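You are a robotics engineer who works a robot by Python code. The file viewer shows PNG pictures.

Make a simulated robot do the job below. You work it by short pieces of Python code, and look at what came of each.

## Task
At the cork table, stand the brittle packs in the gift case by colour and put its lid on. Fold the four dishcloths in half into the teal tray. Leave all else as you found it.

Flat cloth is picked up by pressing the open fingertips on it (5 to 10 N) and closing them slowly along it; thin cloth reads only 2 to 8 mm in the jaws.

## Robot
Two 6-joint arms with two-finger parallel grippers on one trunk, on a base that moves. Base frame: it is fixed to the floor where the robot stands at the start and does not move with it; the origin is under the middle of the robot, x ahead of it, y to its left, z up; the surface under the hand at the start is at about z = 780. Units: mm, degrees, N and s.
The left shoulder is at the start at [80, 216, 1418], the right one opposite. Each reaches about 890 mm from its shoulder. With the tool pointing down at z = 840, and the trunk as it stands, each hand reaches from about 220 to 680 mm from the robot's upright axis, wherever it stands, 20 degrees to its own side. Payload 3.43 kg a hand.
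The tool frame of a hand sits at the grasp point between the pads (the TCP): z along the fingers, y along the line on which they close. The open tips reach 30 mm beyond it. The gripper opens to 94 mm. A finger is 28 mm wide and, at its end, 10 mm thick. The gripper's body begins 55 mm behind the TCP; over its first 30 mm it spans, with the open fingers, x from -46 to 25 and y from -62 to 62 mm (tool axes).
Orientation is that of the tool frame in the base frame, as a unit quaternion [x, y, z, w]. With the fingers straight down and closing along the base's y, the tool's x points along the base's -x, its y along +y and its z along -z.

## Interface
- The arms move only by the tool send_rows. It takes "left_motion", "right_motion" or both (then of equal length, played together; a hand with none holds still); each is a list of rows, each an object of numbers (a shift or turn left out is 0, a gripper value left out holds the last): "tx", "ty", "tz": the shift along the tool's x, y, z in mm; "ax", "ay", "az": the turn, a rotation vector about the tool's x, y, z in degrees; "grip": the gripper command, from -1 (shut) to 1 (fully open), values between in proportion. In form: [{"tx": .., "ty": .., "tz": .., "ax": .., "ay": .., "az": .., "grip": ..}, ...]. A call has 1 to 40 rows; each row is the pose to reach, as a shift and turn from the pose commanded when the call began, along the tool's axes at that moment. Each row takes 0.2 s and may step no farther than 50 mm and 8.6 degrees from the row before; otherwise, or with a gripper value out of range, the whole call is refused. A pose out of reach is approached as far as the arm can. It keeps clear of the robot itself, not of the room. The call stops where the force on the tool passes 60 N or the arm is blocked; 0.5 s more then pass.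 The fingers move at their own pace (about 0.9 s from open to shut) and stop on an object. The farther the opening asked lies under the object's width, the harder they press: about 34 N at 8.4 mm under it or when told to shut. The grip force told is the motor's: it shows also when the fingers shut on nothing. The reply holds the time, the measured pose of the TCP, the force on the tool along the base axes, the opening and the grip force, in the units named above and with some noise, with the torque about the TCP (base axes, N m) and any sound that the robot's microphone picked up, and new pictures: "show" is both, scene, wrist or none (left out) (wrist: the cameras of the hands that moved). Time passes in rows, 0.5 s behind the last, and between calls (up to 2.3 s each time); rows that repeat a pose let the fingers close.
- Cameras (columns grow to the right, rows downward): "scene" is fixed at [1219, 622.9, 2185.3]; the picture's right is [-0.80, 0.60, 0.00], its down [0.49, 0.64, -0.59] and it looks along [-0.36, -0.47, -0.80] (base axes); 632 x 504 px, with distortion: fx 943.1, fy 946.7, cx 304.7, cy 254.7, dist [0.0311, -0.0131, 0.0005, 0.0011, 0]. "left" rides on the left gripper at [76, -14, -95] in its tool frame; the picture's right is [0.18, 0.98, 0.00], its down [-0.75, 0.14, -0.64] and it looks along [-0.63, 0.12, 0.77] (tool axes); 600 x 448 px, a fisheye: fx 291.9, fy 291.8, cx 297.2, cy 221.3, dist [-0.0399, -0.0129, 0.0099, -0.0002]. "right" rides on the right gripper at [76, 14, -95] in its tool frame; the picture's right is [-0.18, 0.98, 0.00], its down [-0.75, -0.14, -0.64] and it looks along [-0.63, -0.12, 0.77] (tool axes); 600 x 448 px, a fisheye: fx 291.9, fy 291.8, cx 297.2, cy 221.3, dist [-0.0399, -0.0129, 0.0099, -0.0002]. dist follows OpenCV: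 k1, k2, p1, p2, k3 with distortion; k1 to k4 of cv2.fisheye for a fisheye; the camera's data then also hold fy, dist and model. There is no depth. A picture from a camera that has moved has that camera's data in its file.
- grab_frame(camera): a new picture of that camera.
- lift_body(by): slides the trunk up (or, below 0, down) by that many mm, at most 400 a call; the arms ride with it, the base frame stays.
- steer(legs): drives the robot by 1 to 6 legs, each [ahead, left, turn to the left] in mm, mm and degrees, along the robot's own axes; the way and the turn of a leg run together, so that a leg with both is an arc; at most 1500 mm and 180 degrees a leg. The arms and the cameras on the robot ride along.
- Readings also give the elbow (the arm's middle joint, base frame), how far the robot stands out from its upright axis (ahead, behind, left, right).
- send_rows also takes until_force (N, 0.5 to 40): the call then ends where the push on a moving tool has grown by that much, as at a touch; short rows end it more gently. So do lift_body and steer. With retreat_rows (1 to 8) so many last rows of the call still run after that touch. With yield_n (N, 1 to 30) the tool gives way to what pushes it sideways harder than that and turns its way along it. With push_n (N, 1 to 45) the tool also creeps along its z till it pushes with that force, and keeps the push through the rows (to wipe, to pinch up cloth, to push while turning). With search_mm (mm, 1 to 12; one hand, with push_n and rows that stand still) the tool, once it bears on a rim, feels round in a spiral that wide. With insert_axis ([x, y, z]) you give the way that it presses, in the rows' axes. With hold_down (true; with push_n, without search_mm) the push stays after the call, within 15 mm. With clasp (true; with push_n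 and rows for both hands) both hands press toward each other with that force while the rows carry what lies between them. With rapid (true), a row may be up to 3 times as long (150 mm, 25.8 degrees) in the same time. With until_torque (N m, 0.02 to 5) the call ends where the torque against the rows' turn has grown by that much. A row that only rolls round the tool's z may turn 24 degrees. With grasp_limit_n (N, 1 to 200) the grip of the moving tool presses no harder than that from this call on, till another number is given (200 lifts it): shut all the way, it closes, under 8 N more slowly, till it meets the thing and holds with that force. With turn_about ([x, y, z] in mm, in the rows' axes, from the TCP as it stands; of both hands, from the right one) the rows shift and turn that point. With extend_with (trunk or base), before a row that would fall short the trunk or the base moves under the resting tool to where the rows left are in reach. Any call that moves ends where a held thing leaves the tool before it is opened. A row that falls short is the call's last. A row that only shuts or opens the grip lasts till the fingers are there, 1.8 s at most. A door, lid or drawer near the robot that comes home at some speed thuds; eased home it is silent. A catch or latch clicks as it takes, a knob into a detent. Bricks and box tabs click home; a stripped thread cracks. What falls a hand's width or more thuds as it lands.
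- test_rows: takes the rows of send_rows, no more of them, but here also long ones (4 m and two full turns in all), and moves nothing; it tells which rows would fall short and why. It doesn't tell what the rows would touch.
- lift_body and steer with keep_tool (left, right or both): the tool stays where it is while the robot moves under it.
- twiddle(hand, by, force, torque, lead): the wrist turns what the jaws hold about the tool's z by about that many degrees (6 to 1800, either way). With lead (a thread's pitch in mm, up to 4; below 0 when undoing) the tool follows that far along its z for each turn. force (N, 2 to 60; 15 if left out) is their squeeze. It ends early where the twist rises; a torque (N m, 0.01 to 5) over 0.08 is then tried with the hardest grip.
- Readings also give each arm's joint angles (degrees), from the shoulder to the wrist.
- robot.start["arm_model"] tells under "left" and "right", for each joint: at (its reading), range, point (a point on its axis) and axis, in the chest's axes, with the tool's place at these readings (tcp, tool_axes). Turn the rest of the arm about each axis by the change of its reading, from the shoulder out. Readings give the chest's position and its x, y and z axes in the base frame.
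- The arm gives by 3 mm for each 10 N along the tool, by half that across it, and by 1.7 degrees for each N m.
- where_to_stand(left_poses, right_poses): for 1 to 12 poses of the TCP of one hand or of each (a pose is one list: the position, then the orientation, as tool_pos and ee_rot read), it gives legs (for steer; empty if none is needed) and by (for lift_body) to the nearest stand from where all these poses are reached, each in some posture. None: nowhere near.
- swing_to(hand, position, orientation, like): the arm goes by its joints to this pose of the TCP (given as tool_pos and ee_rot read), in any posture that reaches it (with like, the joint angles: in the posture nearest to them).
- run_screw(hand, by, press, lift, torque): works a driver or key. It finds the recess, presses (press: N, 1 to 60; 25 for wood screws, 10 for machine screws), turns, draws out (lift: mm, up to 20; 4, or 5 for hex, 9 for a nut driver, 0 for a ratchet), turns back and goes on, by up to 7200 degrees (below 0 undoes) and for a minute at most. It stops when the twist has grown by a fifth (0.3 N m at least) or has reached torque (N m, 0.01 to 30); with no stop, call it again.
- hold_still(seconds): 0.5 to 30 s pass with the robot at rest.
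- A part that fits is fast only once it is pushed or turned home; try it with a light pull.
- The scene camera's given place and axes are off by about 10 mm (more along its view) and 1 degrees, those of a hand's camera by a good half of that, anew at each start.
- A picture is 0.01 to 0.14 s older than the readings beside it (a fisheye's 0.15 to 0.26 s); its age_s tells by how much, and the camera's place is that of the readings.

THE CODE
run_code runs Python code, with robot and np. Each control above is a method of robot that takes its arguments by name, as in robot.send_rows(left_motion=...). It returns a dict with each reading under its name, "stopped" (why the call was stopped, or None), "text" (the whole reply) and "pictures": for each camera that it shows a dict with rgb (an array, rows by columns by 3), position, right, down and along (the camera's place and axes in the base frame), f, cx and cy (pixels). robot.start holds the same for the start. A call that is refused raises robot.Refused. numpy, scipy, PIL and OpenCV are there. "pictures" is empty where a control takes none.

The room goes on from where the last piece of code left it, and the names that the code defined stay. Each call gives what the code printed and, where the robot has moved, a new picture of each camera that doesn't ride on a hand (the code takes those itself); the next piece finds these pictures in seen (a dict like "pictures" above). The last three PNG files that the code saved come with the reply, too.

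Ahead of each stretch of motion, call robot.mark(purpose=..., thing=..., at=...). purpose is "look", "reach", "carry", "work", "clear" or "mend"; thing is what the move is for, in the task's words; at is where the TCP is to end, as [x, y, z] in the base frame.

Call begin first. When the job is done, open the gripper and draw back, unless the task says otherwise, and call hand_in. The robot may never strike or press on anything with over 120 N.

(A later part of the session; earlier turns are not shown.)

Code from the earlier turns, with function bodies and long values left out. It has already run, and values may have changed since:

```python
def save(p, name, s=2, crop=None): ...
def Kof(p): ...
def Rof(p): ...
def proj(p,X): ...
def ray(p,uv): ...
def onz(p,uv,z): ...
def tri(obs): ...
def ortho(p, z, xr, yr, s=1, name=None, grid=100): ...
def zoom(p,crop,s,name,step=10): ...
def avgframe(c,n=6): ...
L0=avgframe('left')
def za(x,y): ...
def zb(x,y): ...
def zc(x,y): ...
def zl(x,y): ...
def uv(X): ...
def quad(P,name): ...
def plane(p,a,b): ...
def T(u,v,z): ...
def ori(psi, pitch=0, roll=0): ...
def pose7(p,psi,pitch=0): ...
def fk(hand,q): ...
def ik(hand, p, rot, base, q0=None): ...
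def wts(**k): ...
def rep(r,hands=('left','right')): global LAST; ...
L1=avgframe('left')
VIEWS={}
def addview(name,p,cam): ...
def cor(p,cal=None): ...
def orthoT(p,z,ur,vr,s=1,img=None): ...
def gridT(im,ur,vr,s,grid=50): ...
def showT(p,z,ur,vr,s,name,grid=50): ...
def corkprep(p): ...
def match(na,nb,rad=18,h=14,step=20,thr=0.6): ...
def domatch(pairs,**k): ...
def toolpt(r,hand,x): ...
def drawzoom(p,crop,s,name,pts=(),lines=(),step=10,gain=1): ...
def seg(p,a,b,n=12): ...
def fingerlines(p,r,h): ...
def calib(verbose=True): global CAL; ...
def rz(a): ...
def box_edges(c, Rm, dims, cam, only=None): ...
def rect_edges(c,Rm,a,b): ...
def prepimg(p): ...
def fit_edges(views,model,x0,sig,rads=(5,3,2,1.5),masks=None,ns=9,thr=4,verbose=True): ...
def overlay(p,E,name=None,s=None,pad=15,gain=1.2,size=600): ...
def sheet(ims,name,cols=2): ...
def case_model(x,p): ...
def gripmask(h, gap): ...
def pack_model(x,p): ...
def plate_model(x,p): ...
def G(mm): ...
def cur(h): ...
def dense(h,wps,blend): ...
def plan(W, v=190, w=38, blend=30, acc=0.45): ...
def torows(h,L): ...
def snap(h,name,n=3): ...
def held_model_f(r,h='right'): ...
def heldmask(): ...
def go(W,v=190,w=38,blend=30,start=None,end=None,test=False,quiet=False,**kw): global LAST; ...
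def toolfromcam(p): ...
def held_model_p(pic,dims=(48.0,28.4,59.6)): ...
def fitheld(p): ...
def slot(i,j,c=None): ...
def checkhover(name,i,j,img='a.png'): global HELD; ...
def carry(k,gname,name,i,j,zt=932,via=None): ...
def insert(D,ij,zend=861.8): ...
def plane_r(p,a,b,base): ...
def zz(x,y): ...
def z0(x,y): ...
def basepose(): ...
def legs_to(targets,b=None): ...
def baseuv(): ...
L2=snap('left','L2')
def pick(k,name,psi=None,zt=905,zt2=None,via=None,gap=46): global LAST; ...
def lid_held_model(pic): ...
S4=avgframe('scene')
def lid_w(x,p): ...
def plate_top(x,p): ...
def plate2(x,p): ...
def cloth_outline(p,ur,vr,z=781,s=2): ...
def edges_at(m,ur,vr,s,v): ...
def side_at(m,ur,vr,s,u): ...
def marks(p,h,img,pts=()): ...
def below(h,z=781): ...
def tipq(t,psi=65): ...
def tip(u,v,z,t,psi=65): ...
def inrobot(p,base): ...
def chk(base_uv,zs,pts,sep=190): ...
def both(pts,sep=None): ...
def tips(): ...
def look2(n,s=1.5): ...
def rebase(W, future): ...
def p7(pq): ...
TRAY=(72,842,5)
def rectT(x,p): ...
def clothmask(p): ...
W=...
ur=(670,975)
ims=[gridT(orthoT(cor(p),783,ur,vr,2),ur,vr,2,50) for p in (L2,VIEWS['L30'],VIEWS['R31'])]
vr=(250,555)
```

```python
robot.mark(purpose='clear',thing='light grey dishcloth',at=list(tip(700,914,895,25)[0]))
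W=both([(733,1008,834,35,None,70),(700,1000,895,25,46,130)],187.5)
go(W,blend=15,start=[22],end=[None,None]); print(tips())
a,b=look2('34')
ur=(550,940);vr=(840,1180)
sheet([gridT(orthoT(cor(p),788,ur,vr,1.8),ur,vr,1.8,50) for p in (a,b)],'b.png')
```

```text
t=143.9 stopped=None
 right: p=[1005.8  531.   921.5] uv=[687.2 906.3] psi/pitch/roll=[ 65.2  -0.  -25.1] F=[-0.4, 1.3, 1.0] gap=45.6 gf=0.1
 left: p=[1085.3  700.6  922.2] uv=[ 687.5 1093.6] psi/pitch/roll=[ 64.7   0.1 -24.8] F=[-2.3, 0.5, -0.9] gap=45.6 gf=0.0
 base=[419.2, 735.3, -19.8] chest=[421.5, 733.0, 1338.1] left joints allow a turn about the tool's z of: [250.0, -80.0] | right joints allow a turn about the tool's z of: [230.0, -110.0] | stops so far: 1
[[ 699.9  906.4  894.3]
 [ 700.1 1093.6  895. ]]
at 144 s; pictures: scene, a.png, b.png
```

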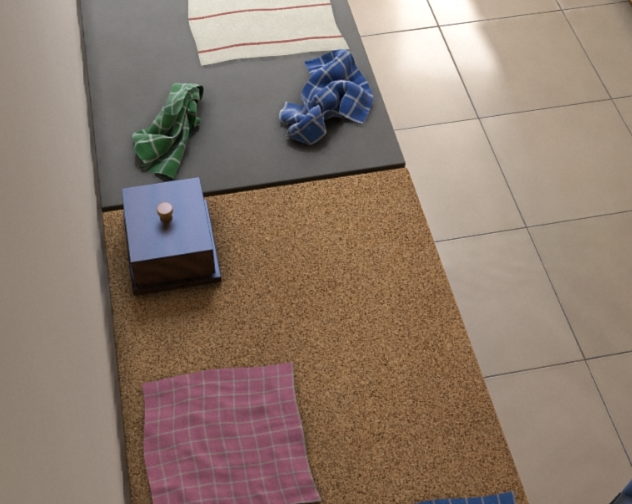

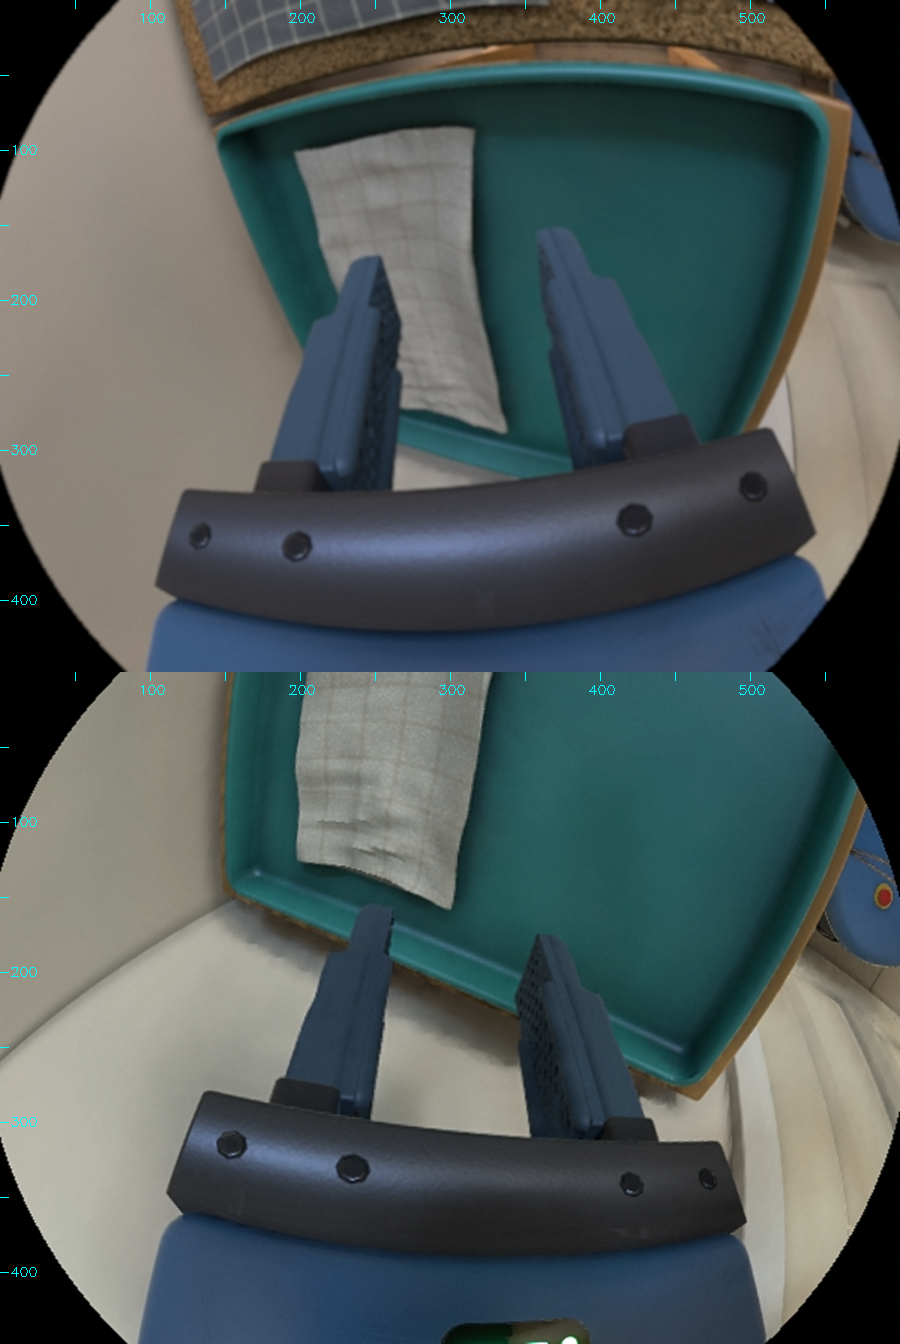

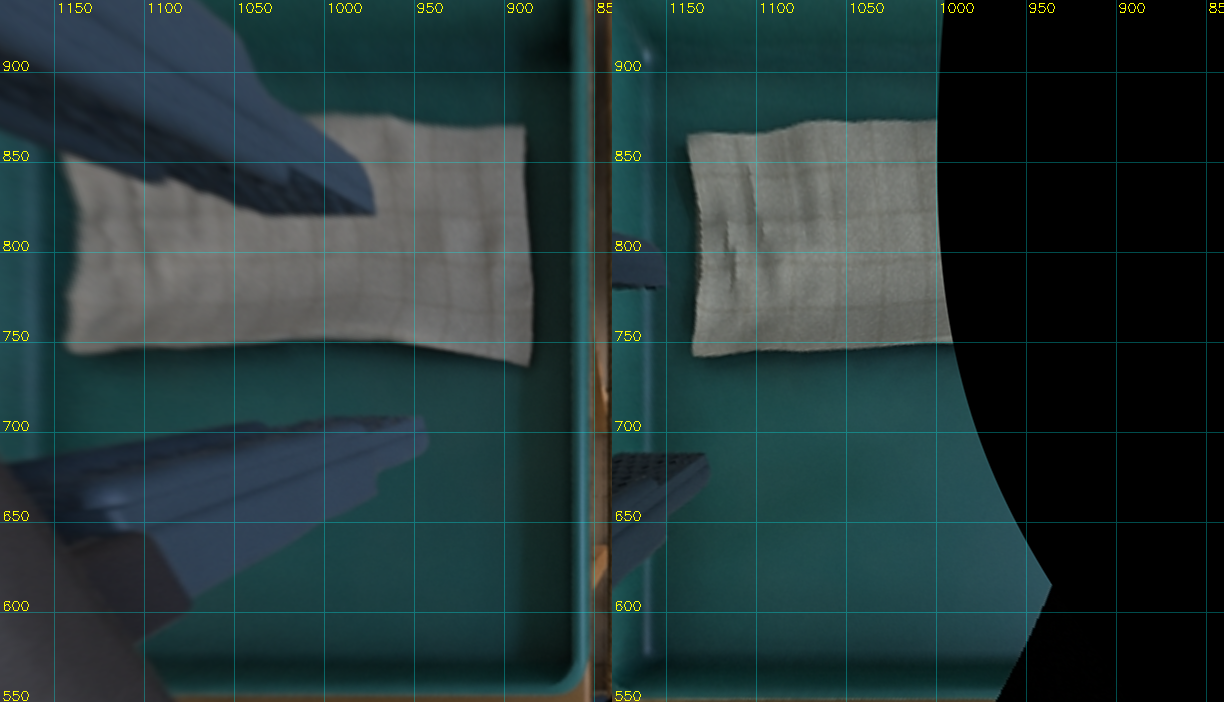

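```python
def approach(pr,pl_,via=(),zh=828,ze=789):
    W=both(list(via),190) if via else {'right':[],'left':[]}
    for h,(u,v) in (('right',pr),('left',pl_)):
        W[h]+=[(*tip(u,v,zh,0),46),(*tip(u,v,ze,0),None,90)]
    return W
C=((522.3,593),(529.5,783))
W=approach(*C,via=[(570,800,870,12)])
go(W,blend=[60,22],test=True);
```

```text
14 rows: every row is in reach
at 144 s; pictures: scene
```

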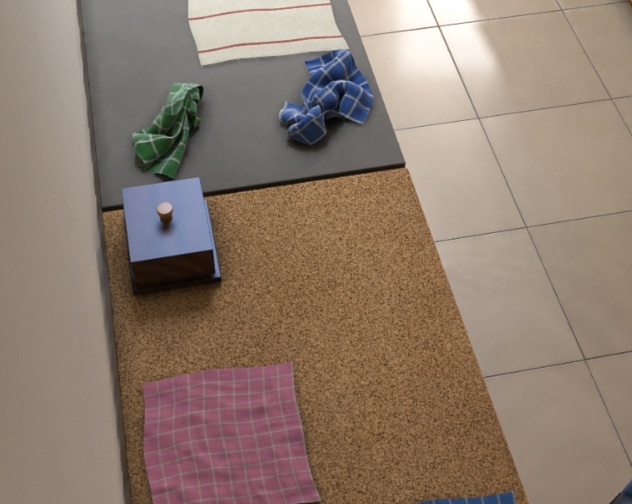

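```python
robot.mark(purpose='reach',thing='blue dishcloth',at=list(T(522.3,593,812)))
go(W,blend=[60,22],end=[None]); print(tips())
a=snap('right','R35');b=snap('left','L35')
sheet([marks(a,'right',None,[below('right',783)]),marks(b,'left',None,[below('left',783)])],'a.png',1)
```

```text
t=147.2 stopped=None
 right: p=[722.9 317.8 818.9] uv=[520.9 593.5] psi/pitch/roll=[64.7  0.3 -0. ] F=[0.8, 0.5, 2.2] gap=45.6 gf=0.1
 left: p=[811.2 485.2 819.4] uv=[530.1 782.6] psi/pitch/roll=[65.3 -0.1  0.1] F=[-0.8, 0.0, 2.6] gap=45.6 gf=0.0
 base=[419.2, 735.3, -19.8] chest=[421.2, 732.9, 1338.1] left joints allow a turn about the tool's z of: [290.0, -40.0] | right joints allow a turn about the tool's z of: [260.0, -70.0] | stops so far: 1
[[520.9 593.7 788.9]
 [530.1 782.5 789.4]]
at 147 s; pictures: scene, a.png
```

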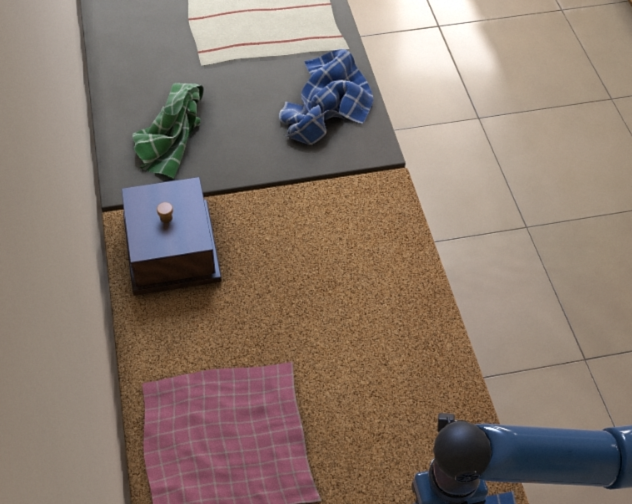

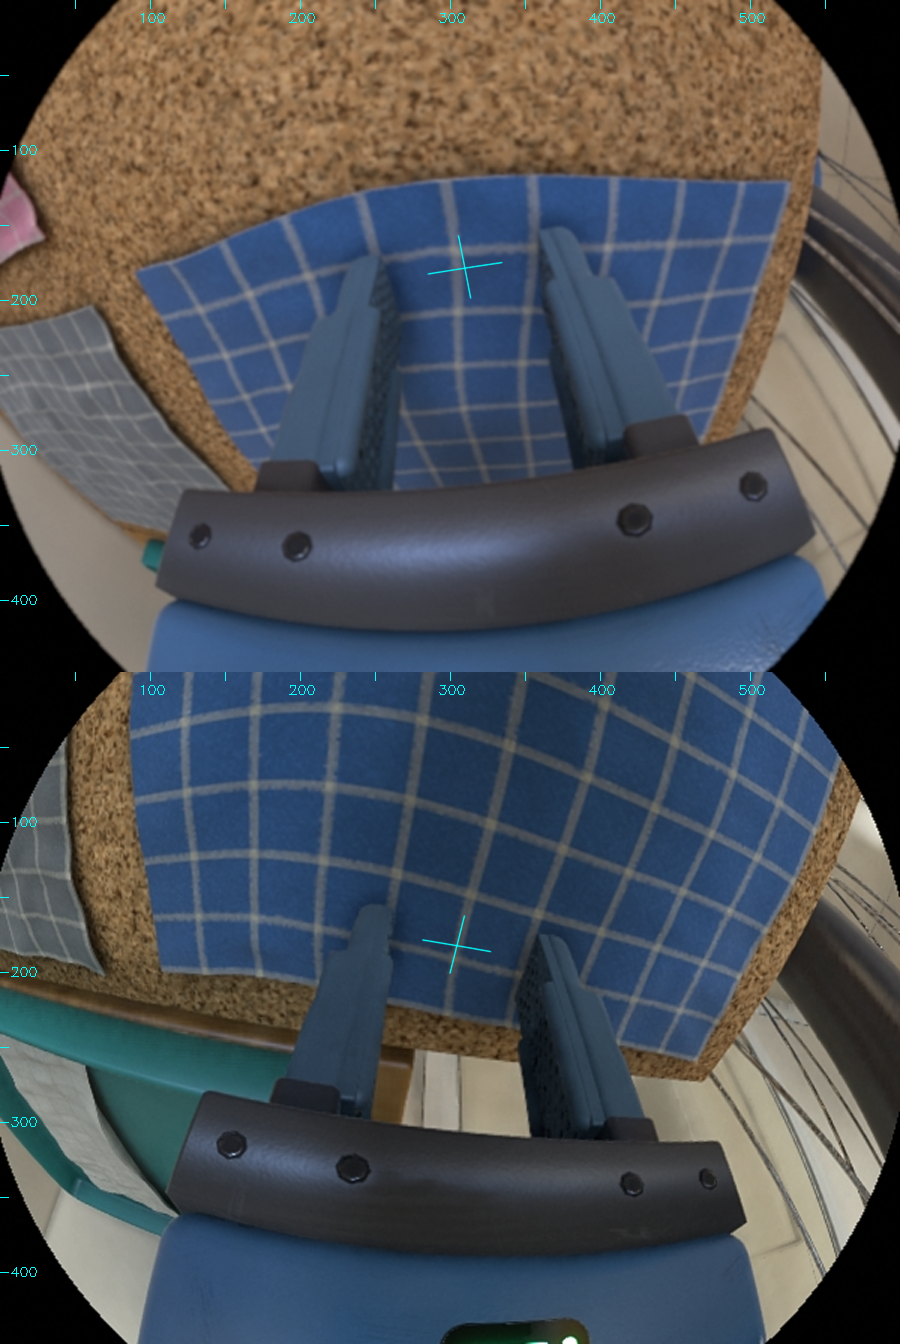

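```python
def pinch(thing,dr=0,dl=0):
    p_,_=cur('right'); robot.mark(purpose='work',thing=thing,at=[p_[0],p_[1],811.6])
    mk=lambda h,d:[{'ty':-d,'tz':max(0,cur(h)[0][2]-815.5)}]+[{'ty':-d,'tz':max(0,cur(h)[0][2]-812.5)}]*6
    r=robot.send_rows(left_motion=mk('left',dl),right_motion=mk('right',dr),push_n=7); rep(r)
    if min(r['left_wrist_force'][2],r['right_wrist_force'][2])<4 or max(r['left_tool_pos'][2],r['right_tool_pos'][2])>814.5: print('NOT PRESSED'); return False
    rows=[{'tz':0}]+[{'grip':G(g)} for g in (39,32,25,18,11,0)]
    r=robot.send_rows(left_motion=rows,right_motion=rows,push_n=7.5); rep(r); print(tips()); return True
pinch('blue dishcloth',2.5,-1)
look2('36');
```

```text
t=148.9 stopped=None
 left: p=[809.8 485.5 811.6] uv=[528.7 782.2] psi/pitch/roll=[65.3  0.  -0.2] F=[-1.0, 0.6, 9.1] gap=45.6 gf=0.0
 right: p=[724.7 316.6 811.8] uv=[523.  593.2] psi/pitch/roll=[64.7  0.3 -0. ] F=[0.8, -0.2, 6.4] gap=45.6 gf=0.0
 base=[419.2, 735.3, -19.8] chest=[420.3, 733.8, 1338.2] left joints allow a turn about the tool's z of: [290.0, -40.0] | right joints allow a turn about the tool's z of: [260.0, -70.0] | stops so far: 1
t=156.9 stopped=None
 left: p=[809.5 485.4 811.6] uv=[528.5 782. ] psi/pitch/roll=[65.1 -0.2 -0.3] F=[-1.8, -1.0, 7.3] gap=2.7 gf=6.1
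 right: p=[725.  317.  811.8] uv=[523.1 593.7] psi/pitch/roll=[64.7 -0.1  0.1] F=[0.1, 2.5, 8.1] gap=2.7 gf=7.9
 base=[419.2, 735.3, -19.8] chest=[419.9, 733.8, 1338.2] left joints allow a turn about the tool's z of: [290.0, -40.0] | right joints allow a turn about the tool's z of: [260.0, -70.0] | stops so far: 1
[[523.1 593.6 781.8]
 [528.7 781.9 781.6]]
at 157 s; pictures: scene, a.png
```

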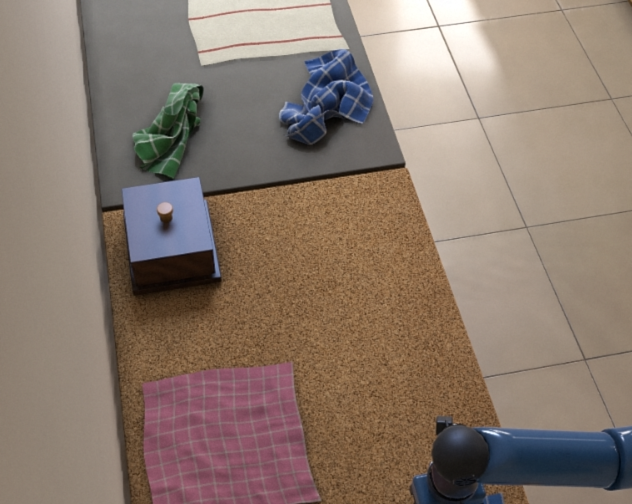

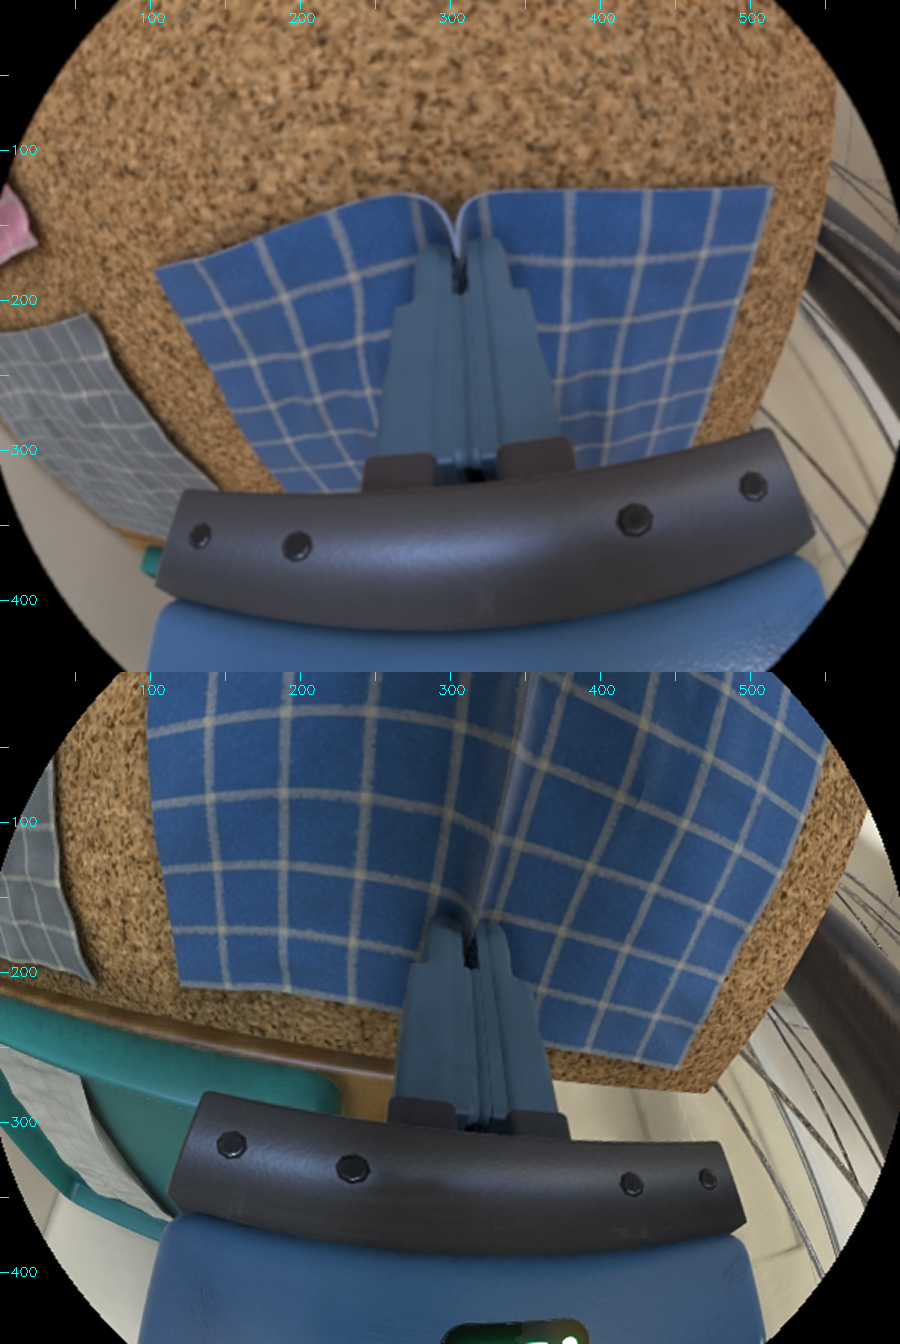

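```python
robot.mark(purpose='carry',thing='blue dishcloth',at=list(tip(757,914,806,35)[0]))
W=both([(532,688,885,11,None,110),(575,700,955,25,None,130)],187.5)
go(W,blend=30,test=True)
go(W,blend=30,start=[0],end=[None]); print(tips())
look2('37')
W=both([(700,900,962,35,None,170),(880,1008,942,45,None,150),(865,1008,903,45,None,70),(835,1008,872,43,None,70),(790,1008,834,39,None,70),(757,1008,806,35,None,60)],187.5)
go(W,blend=[80,14,14,14,14],test=True);
```

```text
10 rows: every row is in reach
t=159.8 stopped=None
 right: p=[766.3 310.8 979.3] uv=[563.2 605.5] psi/pitch/roll=[ 65.3   0.4 -24.8] F=[-0.1, 0.8, 0.6] gap=2.7 gf=7.7
 left: p=[845.9 481.4 978.5] uv=[563.2 793.8] psi/pitch/roll=[ 65.2   0.2 -24.7] F=[-2.4, -0.6, 1.0] gap=2.7 gf=5.2
 base=[419.2, 735.3, -19.8] chest=[421.2, 732.8, 1338.1] left joints allow a turn about the tool's z of: [290.0, -50.0] | right joints allow a turn about the tool's z of: [260.0, -70.0] | stops so far: 1
[[575.7 605.8 952.1]
 [575.7 794.  951.2]]
30 rows: every row is in reach
at 161 s; pictures: scene, a.png
```

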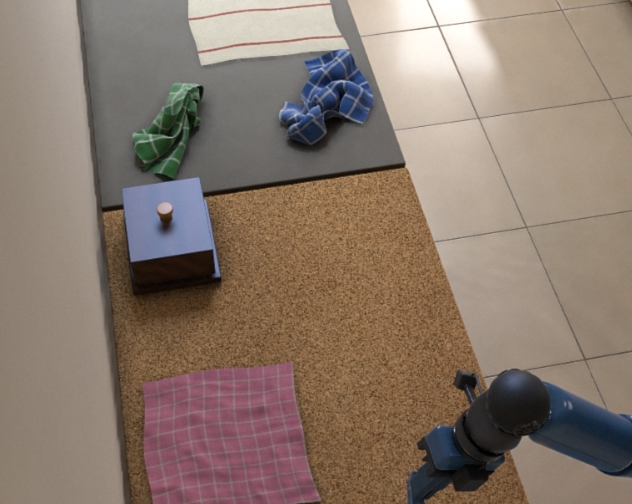

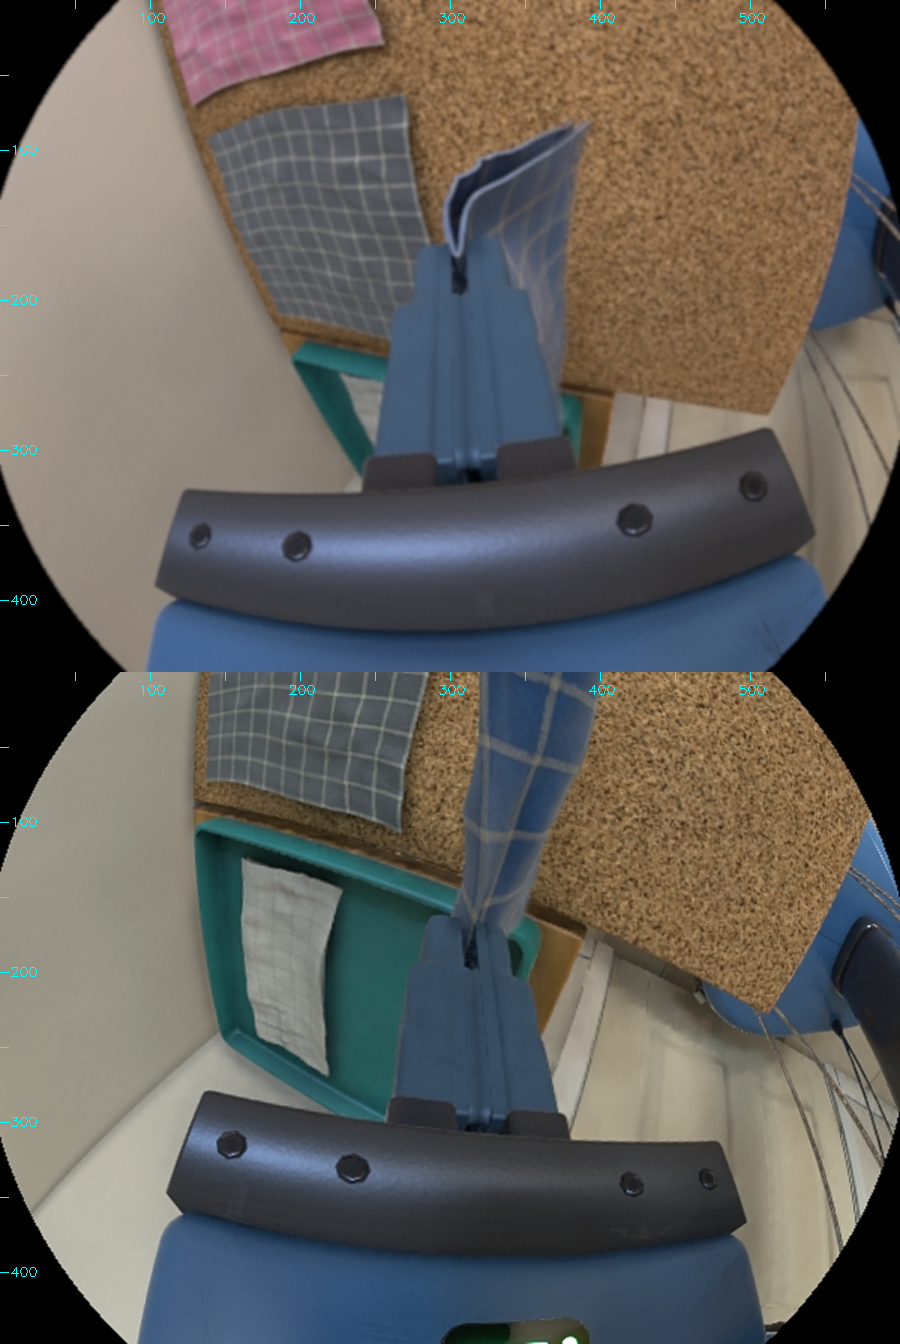

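```python
W=both([(735,1000,962,35,None,170),(872,1009,940,45,None,120),(858,1009,903,45,None,70),(829,1009,871,43,None,70),(786,1009,833,39,None,70),(755,1009,806,35,None,60)],187.5)
go(W,blend=[70,14,14,14,14],test=True)
go(W,blend=[70,14,14,14,14],end=[None]); print(tips())
look2('38');
```

```text
31 rows: every row is in reach
t=168.8 stopped=None
 right: p=[1055.8  516.8  829.4] uv=[738.5 914.6] psi/pitch/roll=[ 64.8   0.  -35.2] F=[1.7, 0.9, 2.5] gap=2.7 gf=7.7
 left: p=[1135.9  686.4  829.9] uv=[ 739.4 1102.1] psi/pitch/roll=[ 64.6   0.1 -35.1] F=[0.0, -0.7, 0.7] gap=2.7 gf=5.2
 base=[419.2, 735.3, -19.8] chest=[421.4, 733.0, 1338.1] left joints allow a turn about the tool's z of: [250.0, -80.0] | right joints allow a turn about the tool's z of: [220.0, -120.0] | stops so far: 1
[[ 755.7  914.5  804.9]
 [ 756.6 1102.1  805.3]]
at 169 s; pictures: scene, a.png
```

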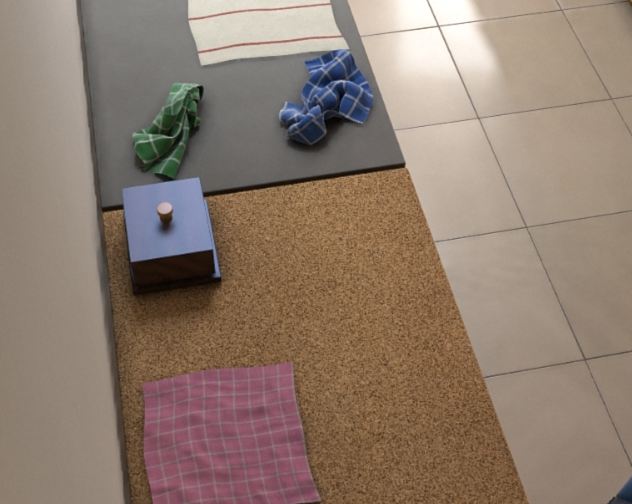

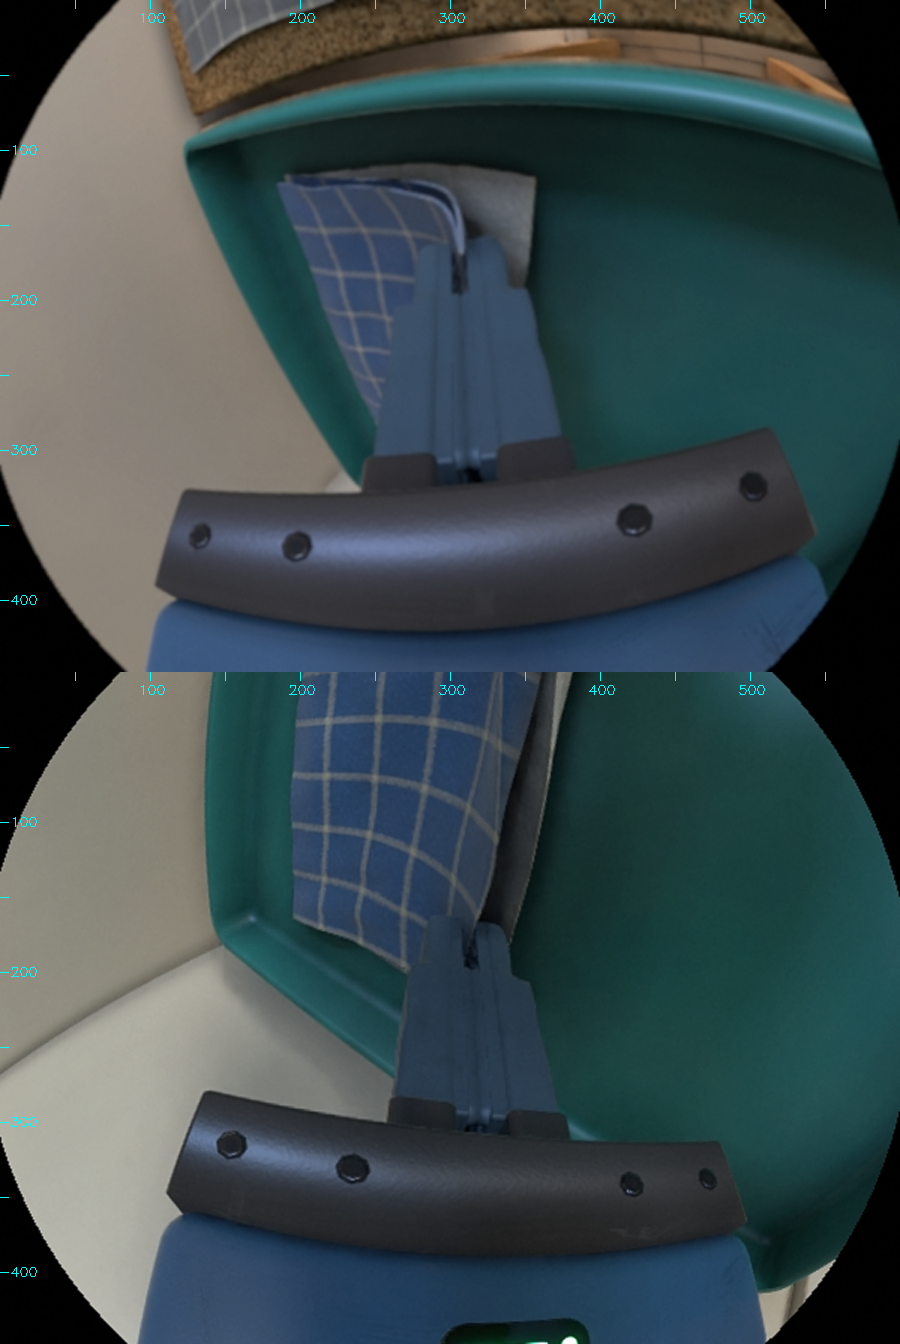

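```python
robot.mark(purpose='clear',thing='blue dishcloth',at=list(tip(690,905,930,20)[0]))
W=both([(731,1008,840,35,None,70),(690,1000,930,22,46,130)],189)
go(W,blend=15,start=[22],end=[None,None]); print(tips())
a,b=look2('39')
ur=(550,940);vr=(840,1180)
sheet([gridT(orthoT(cor(p),793,ur,vr,1.8),ur,vr,1.8,50) for p in (a,b)],'b.png')
print('D');chk((195,475,8),1290,[(817,688,828,0),(817,688,782,0),(817,688,885,13),(800,670,955,32)])
print('B');chk((205,400,0),1290,[(817,398,828,0),(817,398,782,0),(817,398,885,13),(820,500,955,35)])
print('tray');chk(TRAY,1290,[(700,1009,955,35),(740,1009,930,35),(725,1009,897,35),(622,1009,800,25),(600,1000,900,25)])
```

```text
t=172.0 stopped=None
 right: p=[999.  534.  958.4] uv=[679.7 906.2] psi/pitch/roll=[ 65.1  -0.4 -21.9] F=[-0.2, 0.5, -0.9] gap=45.8 gf=0.0
 left: p=[1077.7  705.5  958.3] uv=[ 678.6 1094.9] psi/pitch/roll=[ 65.3  -0.4 -22.2] F=[-0.4, 0.1, -0.8] gap=45.8 gf=0.1
 base=[419.2, 735.3, -19.8] chest=[421.4, 733.1, 1338.1] left joints allow a turn about the tool's z of: [260.0, -80.0] | right joints allow a turn about the tool's z of: [230.0, -110.0] | stops so far: 1
[[ 690.9  906.   930.6]
 [ 689.9 1094.7  930.5]]
D
(817, 688, 828, 0) | r [-24, 46, 51, 0, -97, -58] e=0 | l [0, 40, 62, 0, -102, 82] e=0
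(817, 688, 782, 0) | r [-24, 47, 41, 0, -87, -58] e=0 | l [0, 40, 54, 0, -93, 82] e=0
(817, 688, 885, 13) | r [-27, 38, 74, -8, -101, -57] e=0 | l [1, 33, 84, 2, -104, 82] e=0
(800, 670, 955, 32) | r [-31, 28, 99, -20, -101, -59] e=0 | l [1, 23, 109, 5, -100, 83] e=0
B
(817, 398, 828, 0) | r [-13, 33, 73, 0, -107, -77] e=0 | l [-13, 34, 73, 0, -106, 103] e=0
(817, 398, 782, 0) | r [-13, 32, 66, 0, -99, -77] e=0 | l [-13, 33, 66, 0, -99, 103] e=0
(817, 398, 885, 13) | r [-14, 28, 93, -3, -108, -77] e=0 | l [-14, 28, 92, -3, -107, 103] e=0
(820, 500, 955, 35) | r [-29, 25, 104, -16, -97, -68] e=0 | l [-3, 18, 116, -2, -98, 92] e=0
tray
(700, 1009, 955, 35) | r [-30, 29, 98, -19, -96, -62] e=0 | l [0, 22, 109, 3, -96, 86] e=0
(740, 1009, 930, 35) | r [-28, 32, 87, -18, -89, -62] e=0 | l [0, 25, 98, 3, -88, 86] e=0
(725, 1009, 897, 35) | r [-29, 28, 88, -19, -85, -60] e=0 | l [0, 21, 98, 3, -85, 86] e=0
(622, 1009, 800, 25) | r [-33, 16, 91, -15, -88, -54] e=0 | l [1, 7, 104, 2, -86, 84] e=0
(600, 1000, 900, 25) | r [-34, 18, 108, -16, -105, -58] e=0 | l [0, 10, 119, 2, -104, 86] e=0
at 172 s; pictures: scene, a.png, b.png
```

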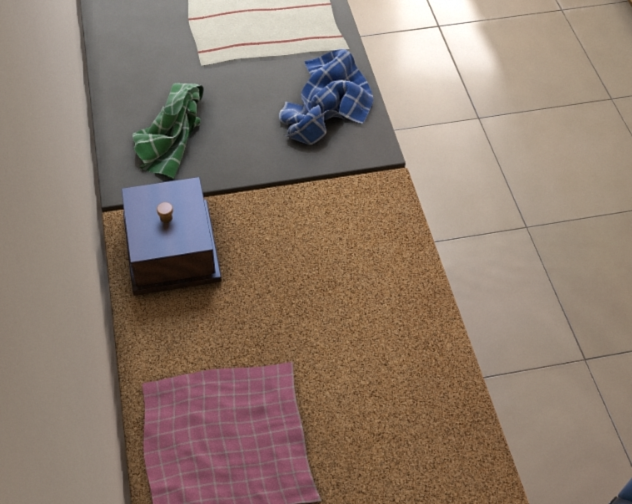

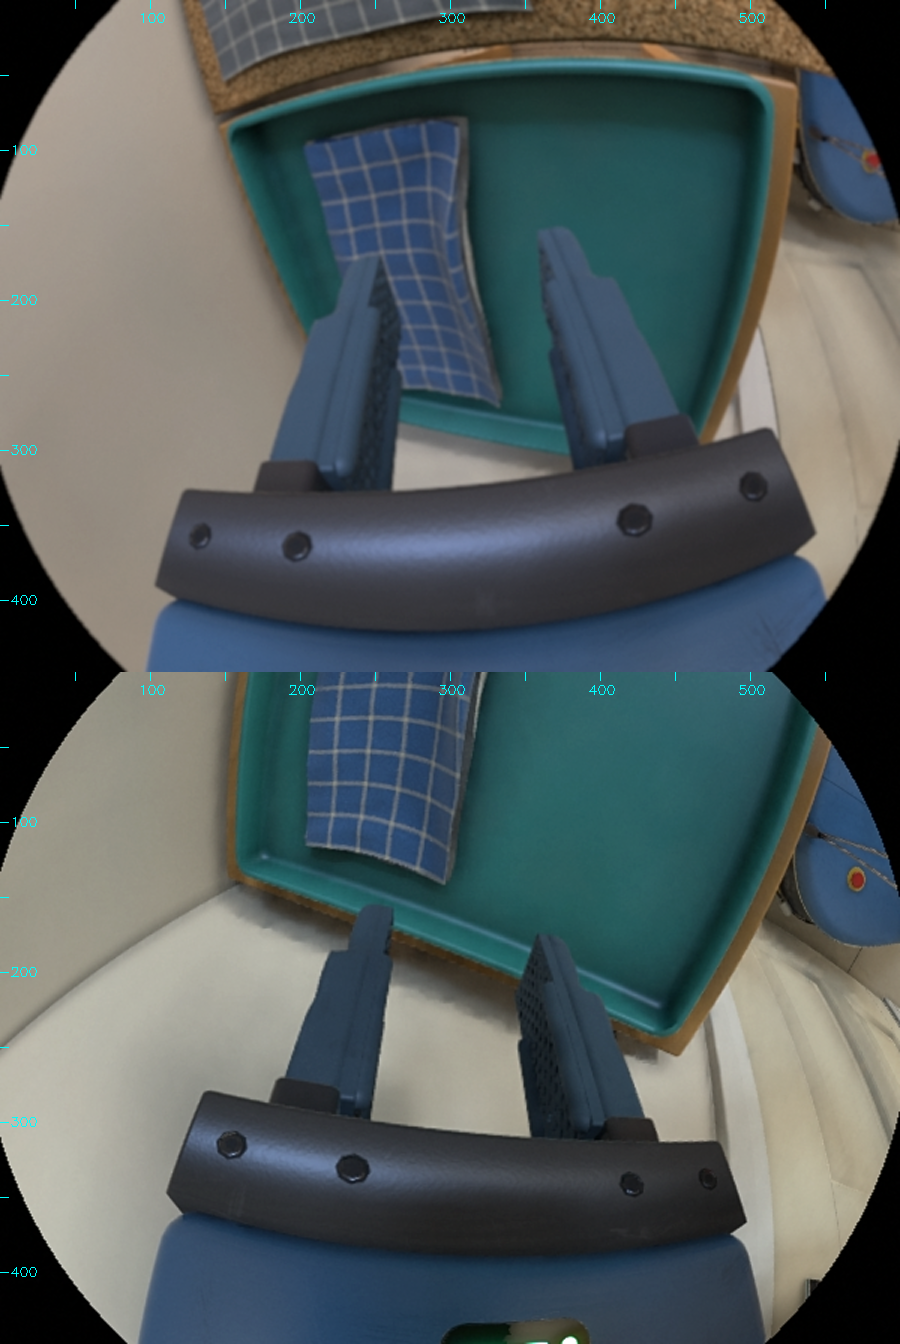

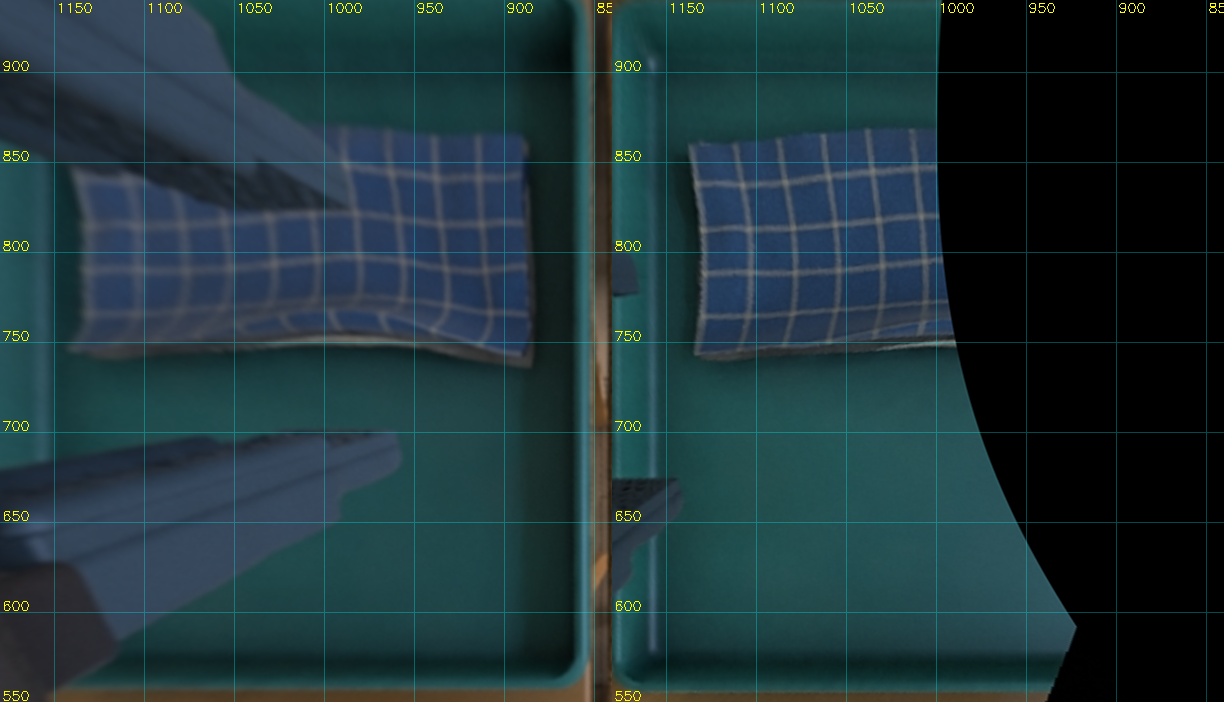

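```python
Dm=((813,593),(820.5,783))
robot.mark(purpose='reach',thing='dark grey dishcloth',at=list(T(813,593,812)))
rep(robot.lift_body(by=-48))
DST=(195,472,8)
L=legs_to([(75,610,7),DST]); print(L)
r=robot.steer(legs=L); rep(r); print(baseuv(),tips())
if r['stopped'] is None:
    rep(robot.hold_still(seconds=0.5))
    W=approach(*Dm); go(W,blend=22,test=True)
    a=snap('right','R40');b=snap('left','L40')
    ur=(670,975);vr=(545,850)
    sheet([gridT(orthoT(cor(p),783,ur,vr,2),ur,vr,2,50) for p in (a,b)],'a.png')
```

```text
t=173.2 stopped=None
 left: p=[1077.4  706.   910.7] uv=[ 678.1 1095.2] psi/pitch/roll=[ 65.2  -0.3 -22.3] F=[-1.5, 0.1, 2.0] gap=45.8 gf=0.0
 right: p=[998.5 534.1 910.9] uv=[679.2 906. ] psi/pitch/roll=[ 65.1  -0.3 -21.9] F=[0.9, 0.4, 1.0] gap=45.8 gf=0.0
 base=[419.2, 735.3, -19.8] chest=[421.0, 733.1, 1289.7] stops so far: 1
[[-21.2, -231.4, 1.93], [101.0, -152.5, 1.0]]
t=176.8 stopped=None
 left: p=[1033.5  351.3  910.1] uv=[788.2 755.2] psi/pitch/roll=[ 68.3  -0.3 -22.2] F=[0.8, -0.2, -0.4] gap=45.8 gf=0.0
 right: p=[963.5 175.8 910.1] uv=[798.9 566.5] psi/pitch/roll=[ 68.1  -0.3 -21.9] F=[0.9, 0.7, 1.3] gap=45.8 gf=0.0
 base=[373.5, 344.9, -16.9] chest=[376.8, 344.2, 1289.7] stops so far: 1
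[196.  471.2   8.1] [[810.1 567.  882.3]
 [799.5 755.7 882.3]]
t=177.4 stopped=None
 left: p=[1033.7  351.6  910. ] uv=[788.3 755.5] psi/pitch/roll=[ 68.3  -0.3 -22.2] F=[0.4, 0.1, 0.5] gap=45.8 gf=0.2
 right: p=[963.6 176.1 910. ] uv=[798.9 566.8] psi/pitch/roll=[ 68.1  -0.3 -21.9] F=[1.6, 0.2, 0.9] gap=45.8 gf=0.1
 base=[373.5, 345.1, -16.9] chest=[376.9, 344.2, 1289.7] stops so far: 1
8 rows: every row is in reach
at 177 s; pictures: scene, a.png
```

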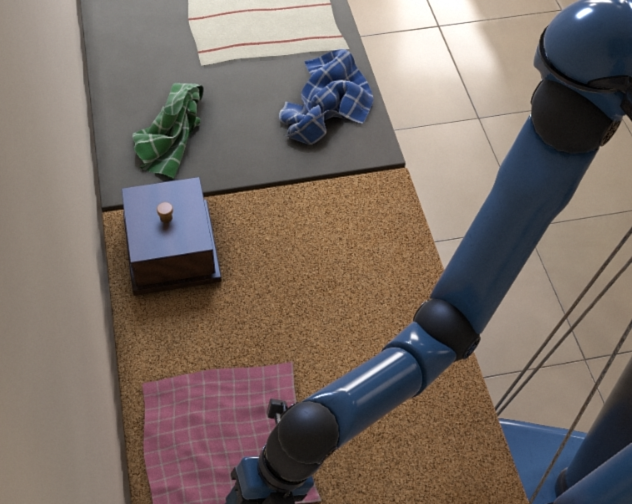

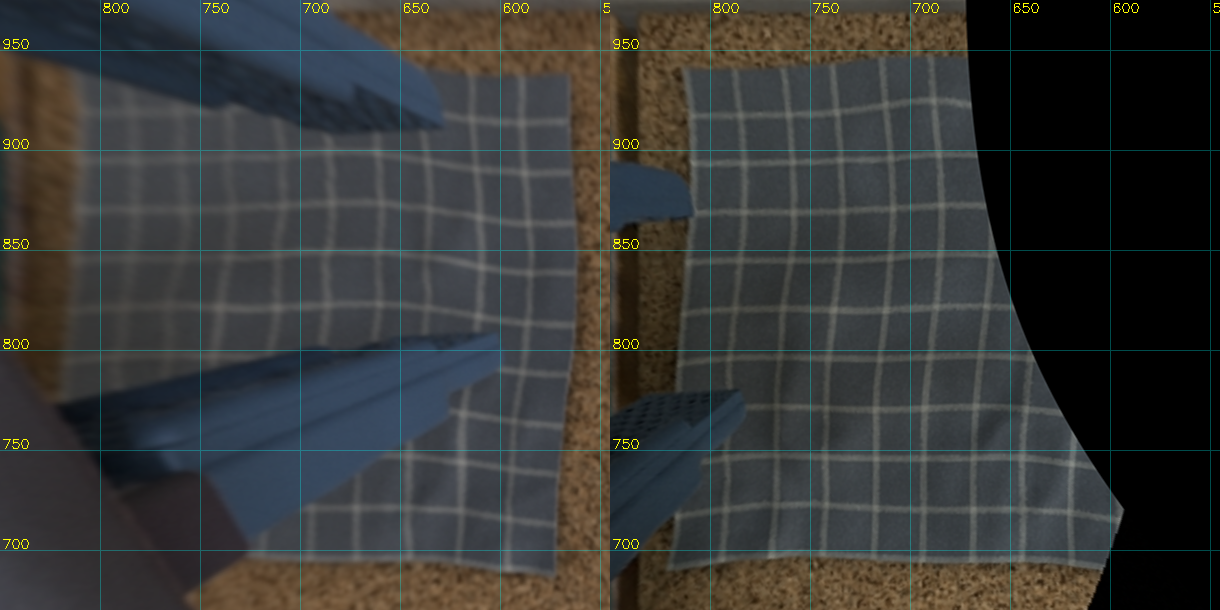

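```python
Dm=((814.5,593.5),(820.5,783))
W=approach(*Dm); go(W,blend=22,end=[None,None]); print(tips())
a=snap('right','R41');b=snap('left','L41')
sheet([marks(a,'right',None,[below('right',783)]),marks(b,'left',None,[below('left',783)])],'a.png',1)
```

```text
t=179.4 stopped=None
 right: p=[989.  193.9 819.2] uv=[814.4 593.7] psi/pitch/roll=[64.9  0.2  0.1] F=[-0.6, 1.1, 1.2] gap=45.8 gf=0.1
 left: p=[1074.   362.7  819.1] uv=[820.1 782.6] psi/pitch/roll=[65.1 -0.1 -0.1] F=[0.8, -2.5, 3.5] gap=45.8 gf=0.1
 base=[373.5, 345.2, -16.9] chest=[376.6, 344.7, 1289.7] left joints allow a turn about the tool's z of: [250.0, -90.0] | right joints allow a turn about the tool's z of: [230.0, -110.0] | stops so far: 1
[[814.3 593.8 789.2]
 [820.1 782.6 789.1]]
at 179 s; pictures: scene, a.png
```

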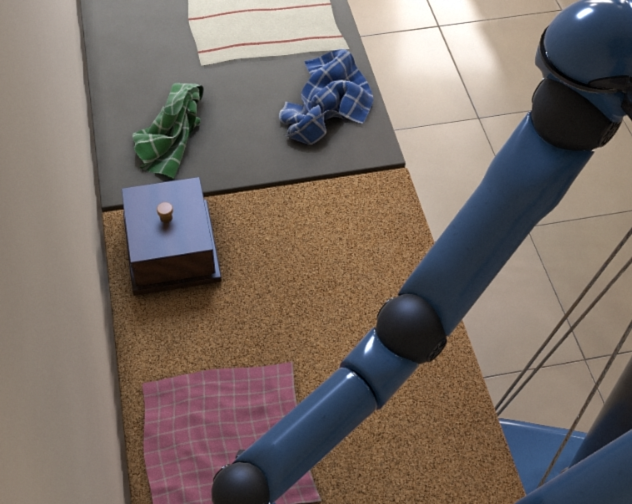

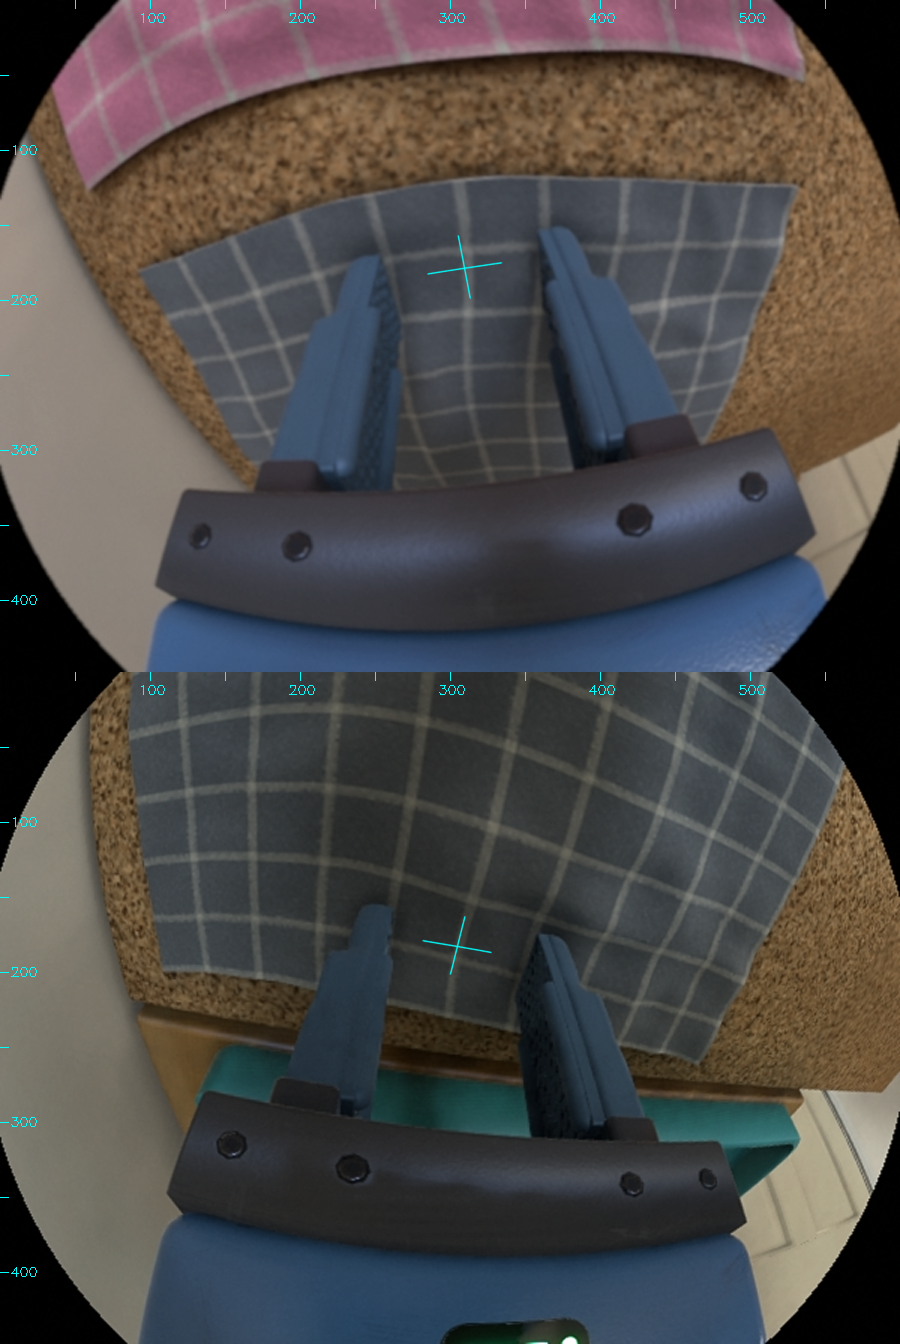

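```python
pinch('dark grey dishcloth',0,-1)
look2('42');
```

```text
t=181.0 stopped=None
 left: p=[1073.6  363.5  811.7] uv=[819.4 783.2] psi/pitch/roll=[65.1  0.1 -0.2] F=[0.0, -1.1, 6.5] gap=45.8 gf=0.1
 right: p=[989.4 194.  811.9] uv=[814.7 594. ] psi/pitch/roll=[64.9  0.2 -0.1] F=[0.4, -1.0, 5.9] gap=45.6 gf=0.1
 base=[373.5, 345.1, -16.9] chest=[375.7, 344.7, 1289.8] left joints allow a turn about the tool's z of: [250.0, -90.0] | right joints allow a turn about the tool's z of: [230.0, -110.0] | stops so far: 1
t=188.6 stopped=None
 left: p=[1073.1  362.8  811.7] uv=[819.2 782.3] psi/pitch/roll=[65.3  0.1 -0.3] F=[-0.8, -2.5, 8.6] gap=2.5 gf=9.4
 right: p=[988.9 194.6 812. ] uv=[814.  594.3] psi/pitch/roll=[64.8  0.2 -0.3] F=[0.6, 2.1, 6.4] gap=2.7 gf=6.3
 base=[373.5, 345.2, -16.9] chest=[375.2, 344.9, 1289.7] left joints allow a turn about the tool's z of: [250.0, -90.0] | right joints allow a turn about the tool's z of: [230.0, -110.0] | stops so far: 1
[[814.2 594.4 782. ]
 [819.4 782.4 781.7]]
at 189 s; pictures: scene, a.png
```

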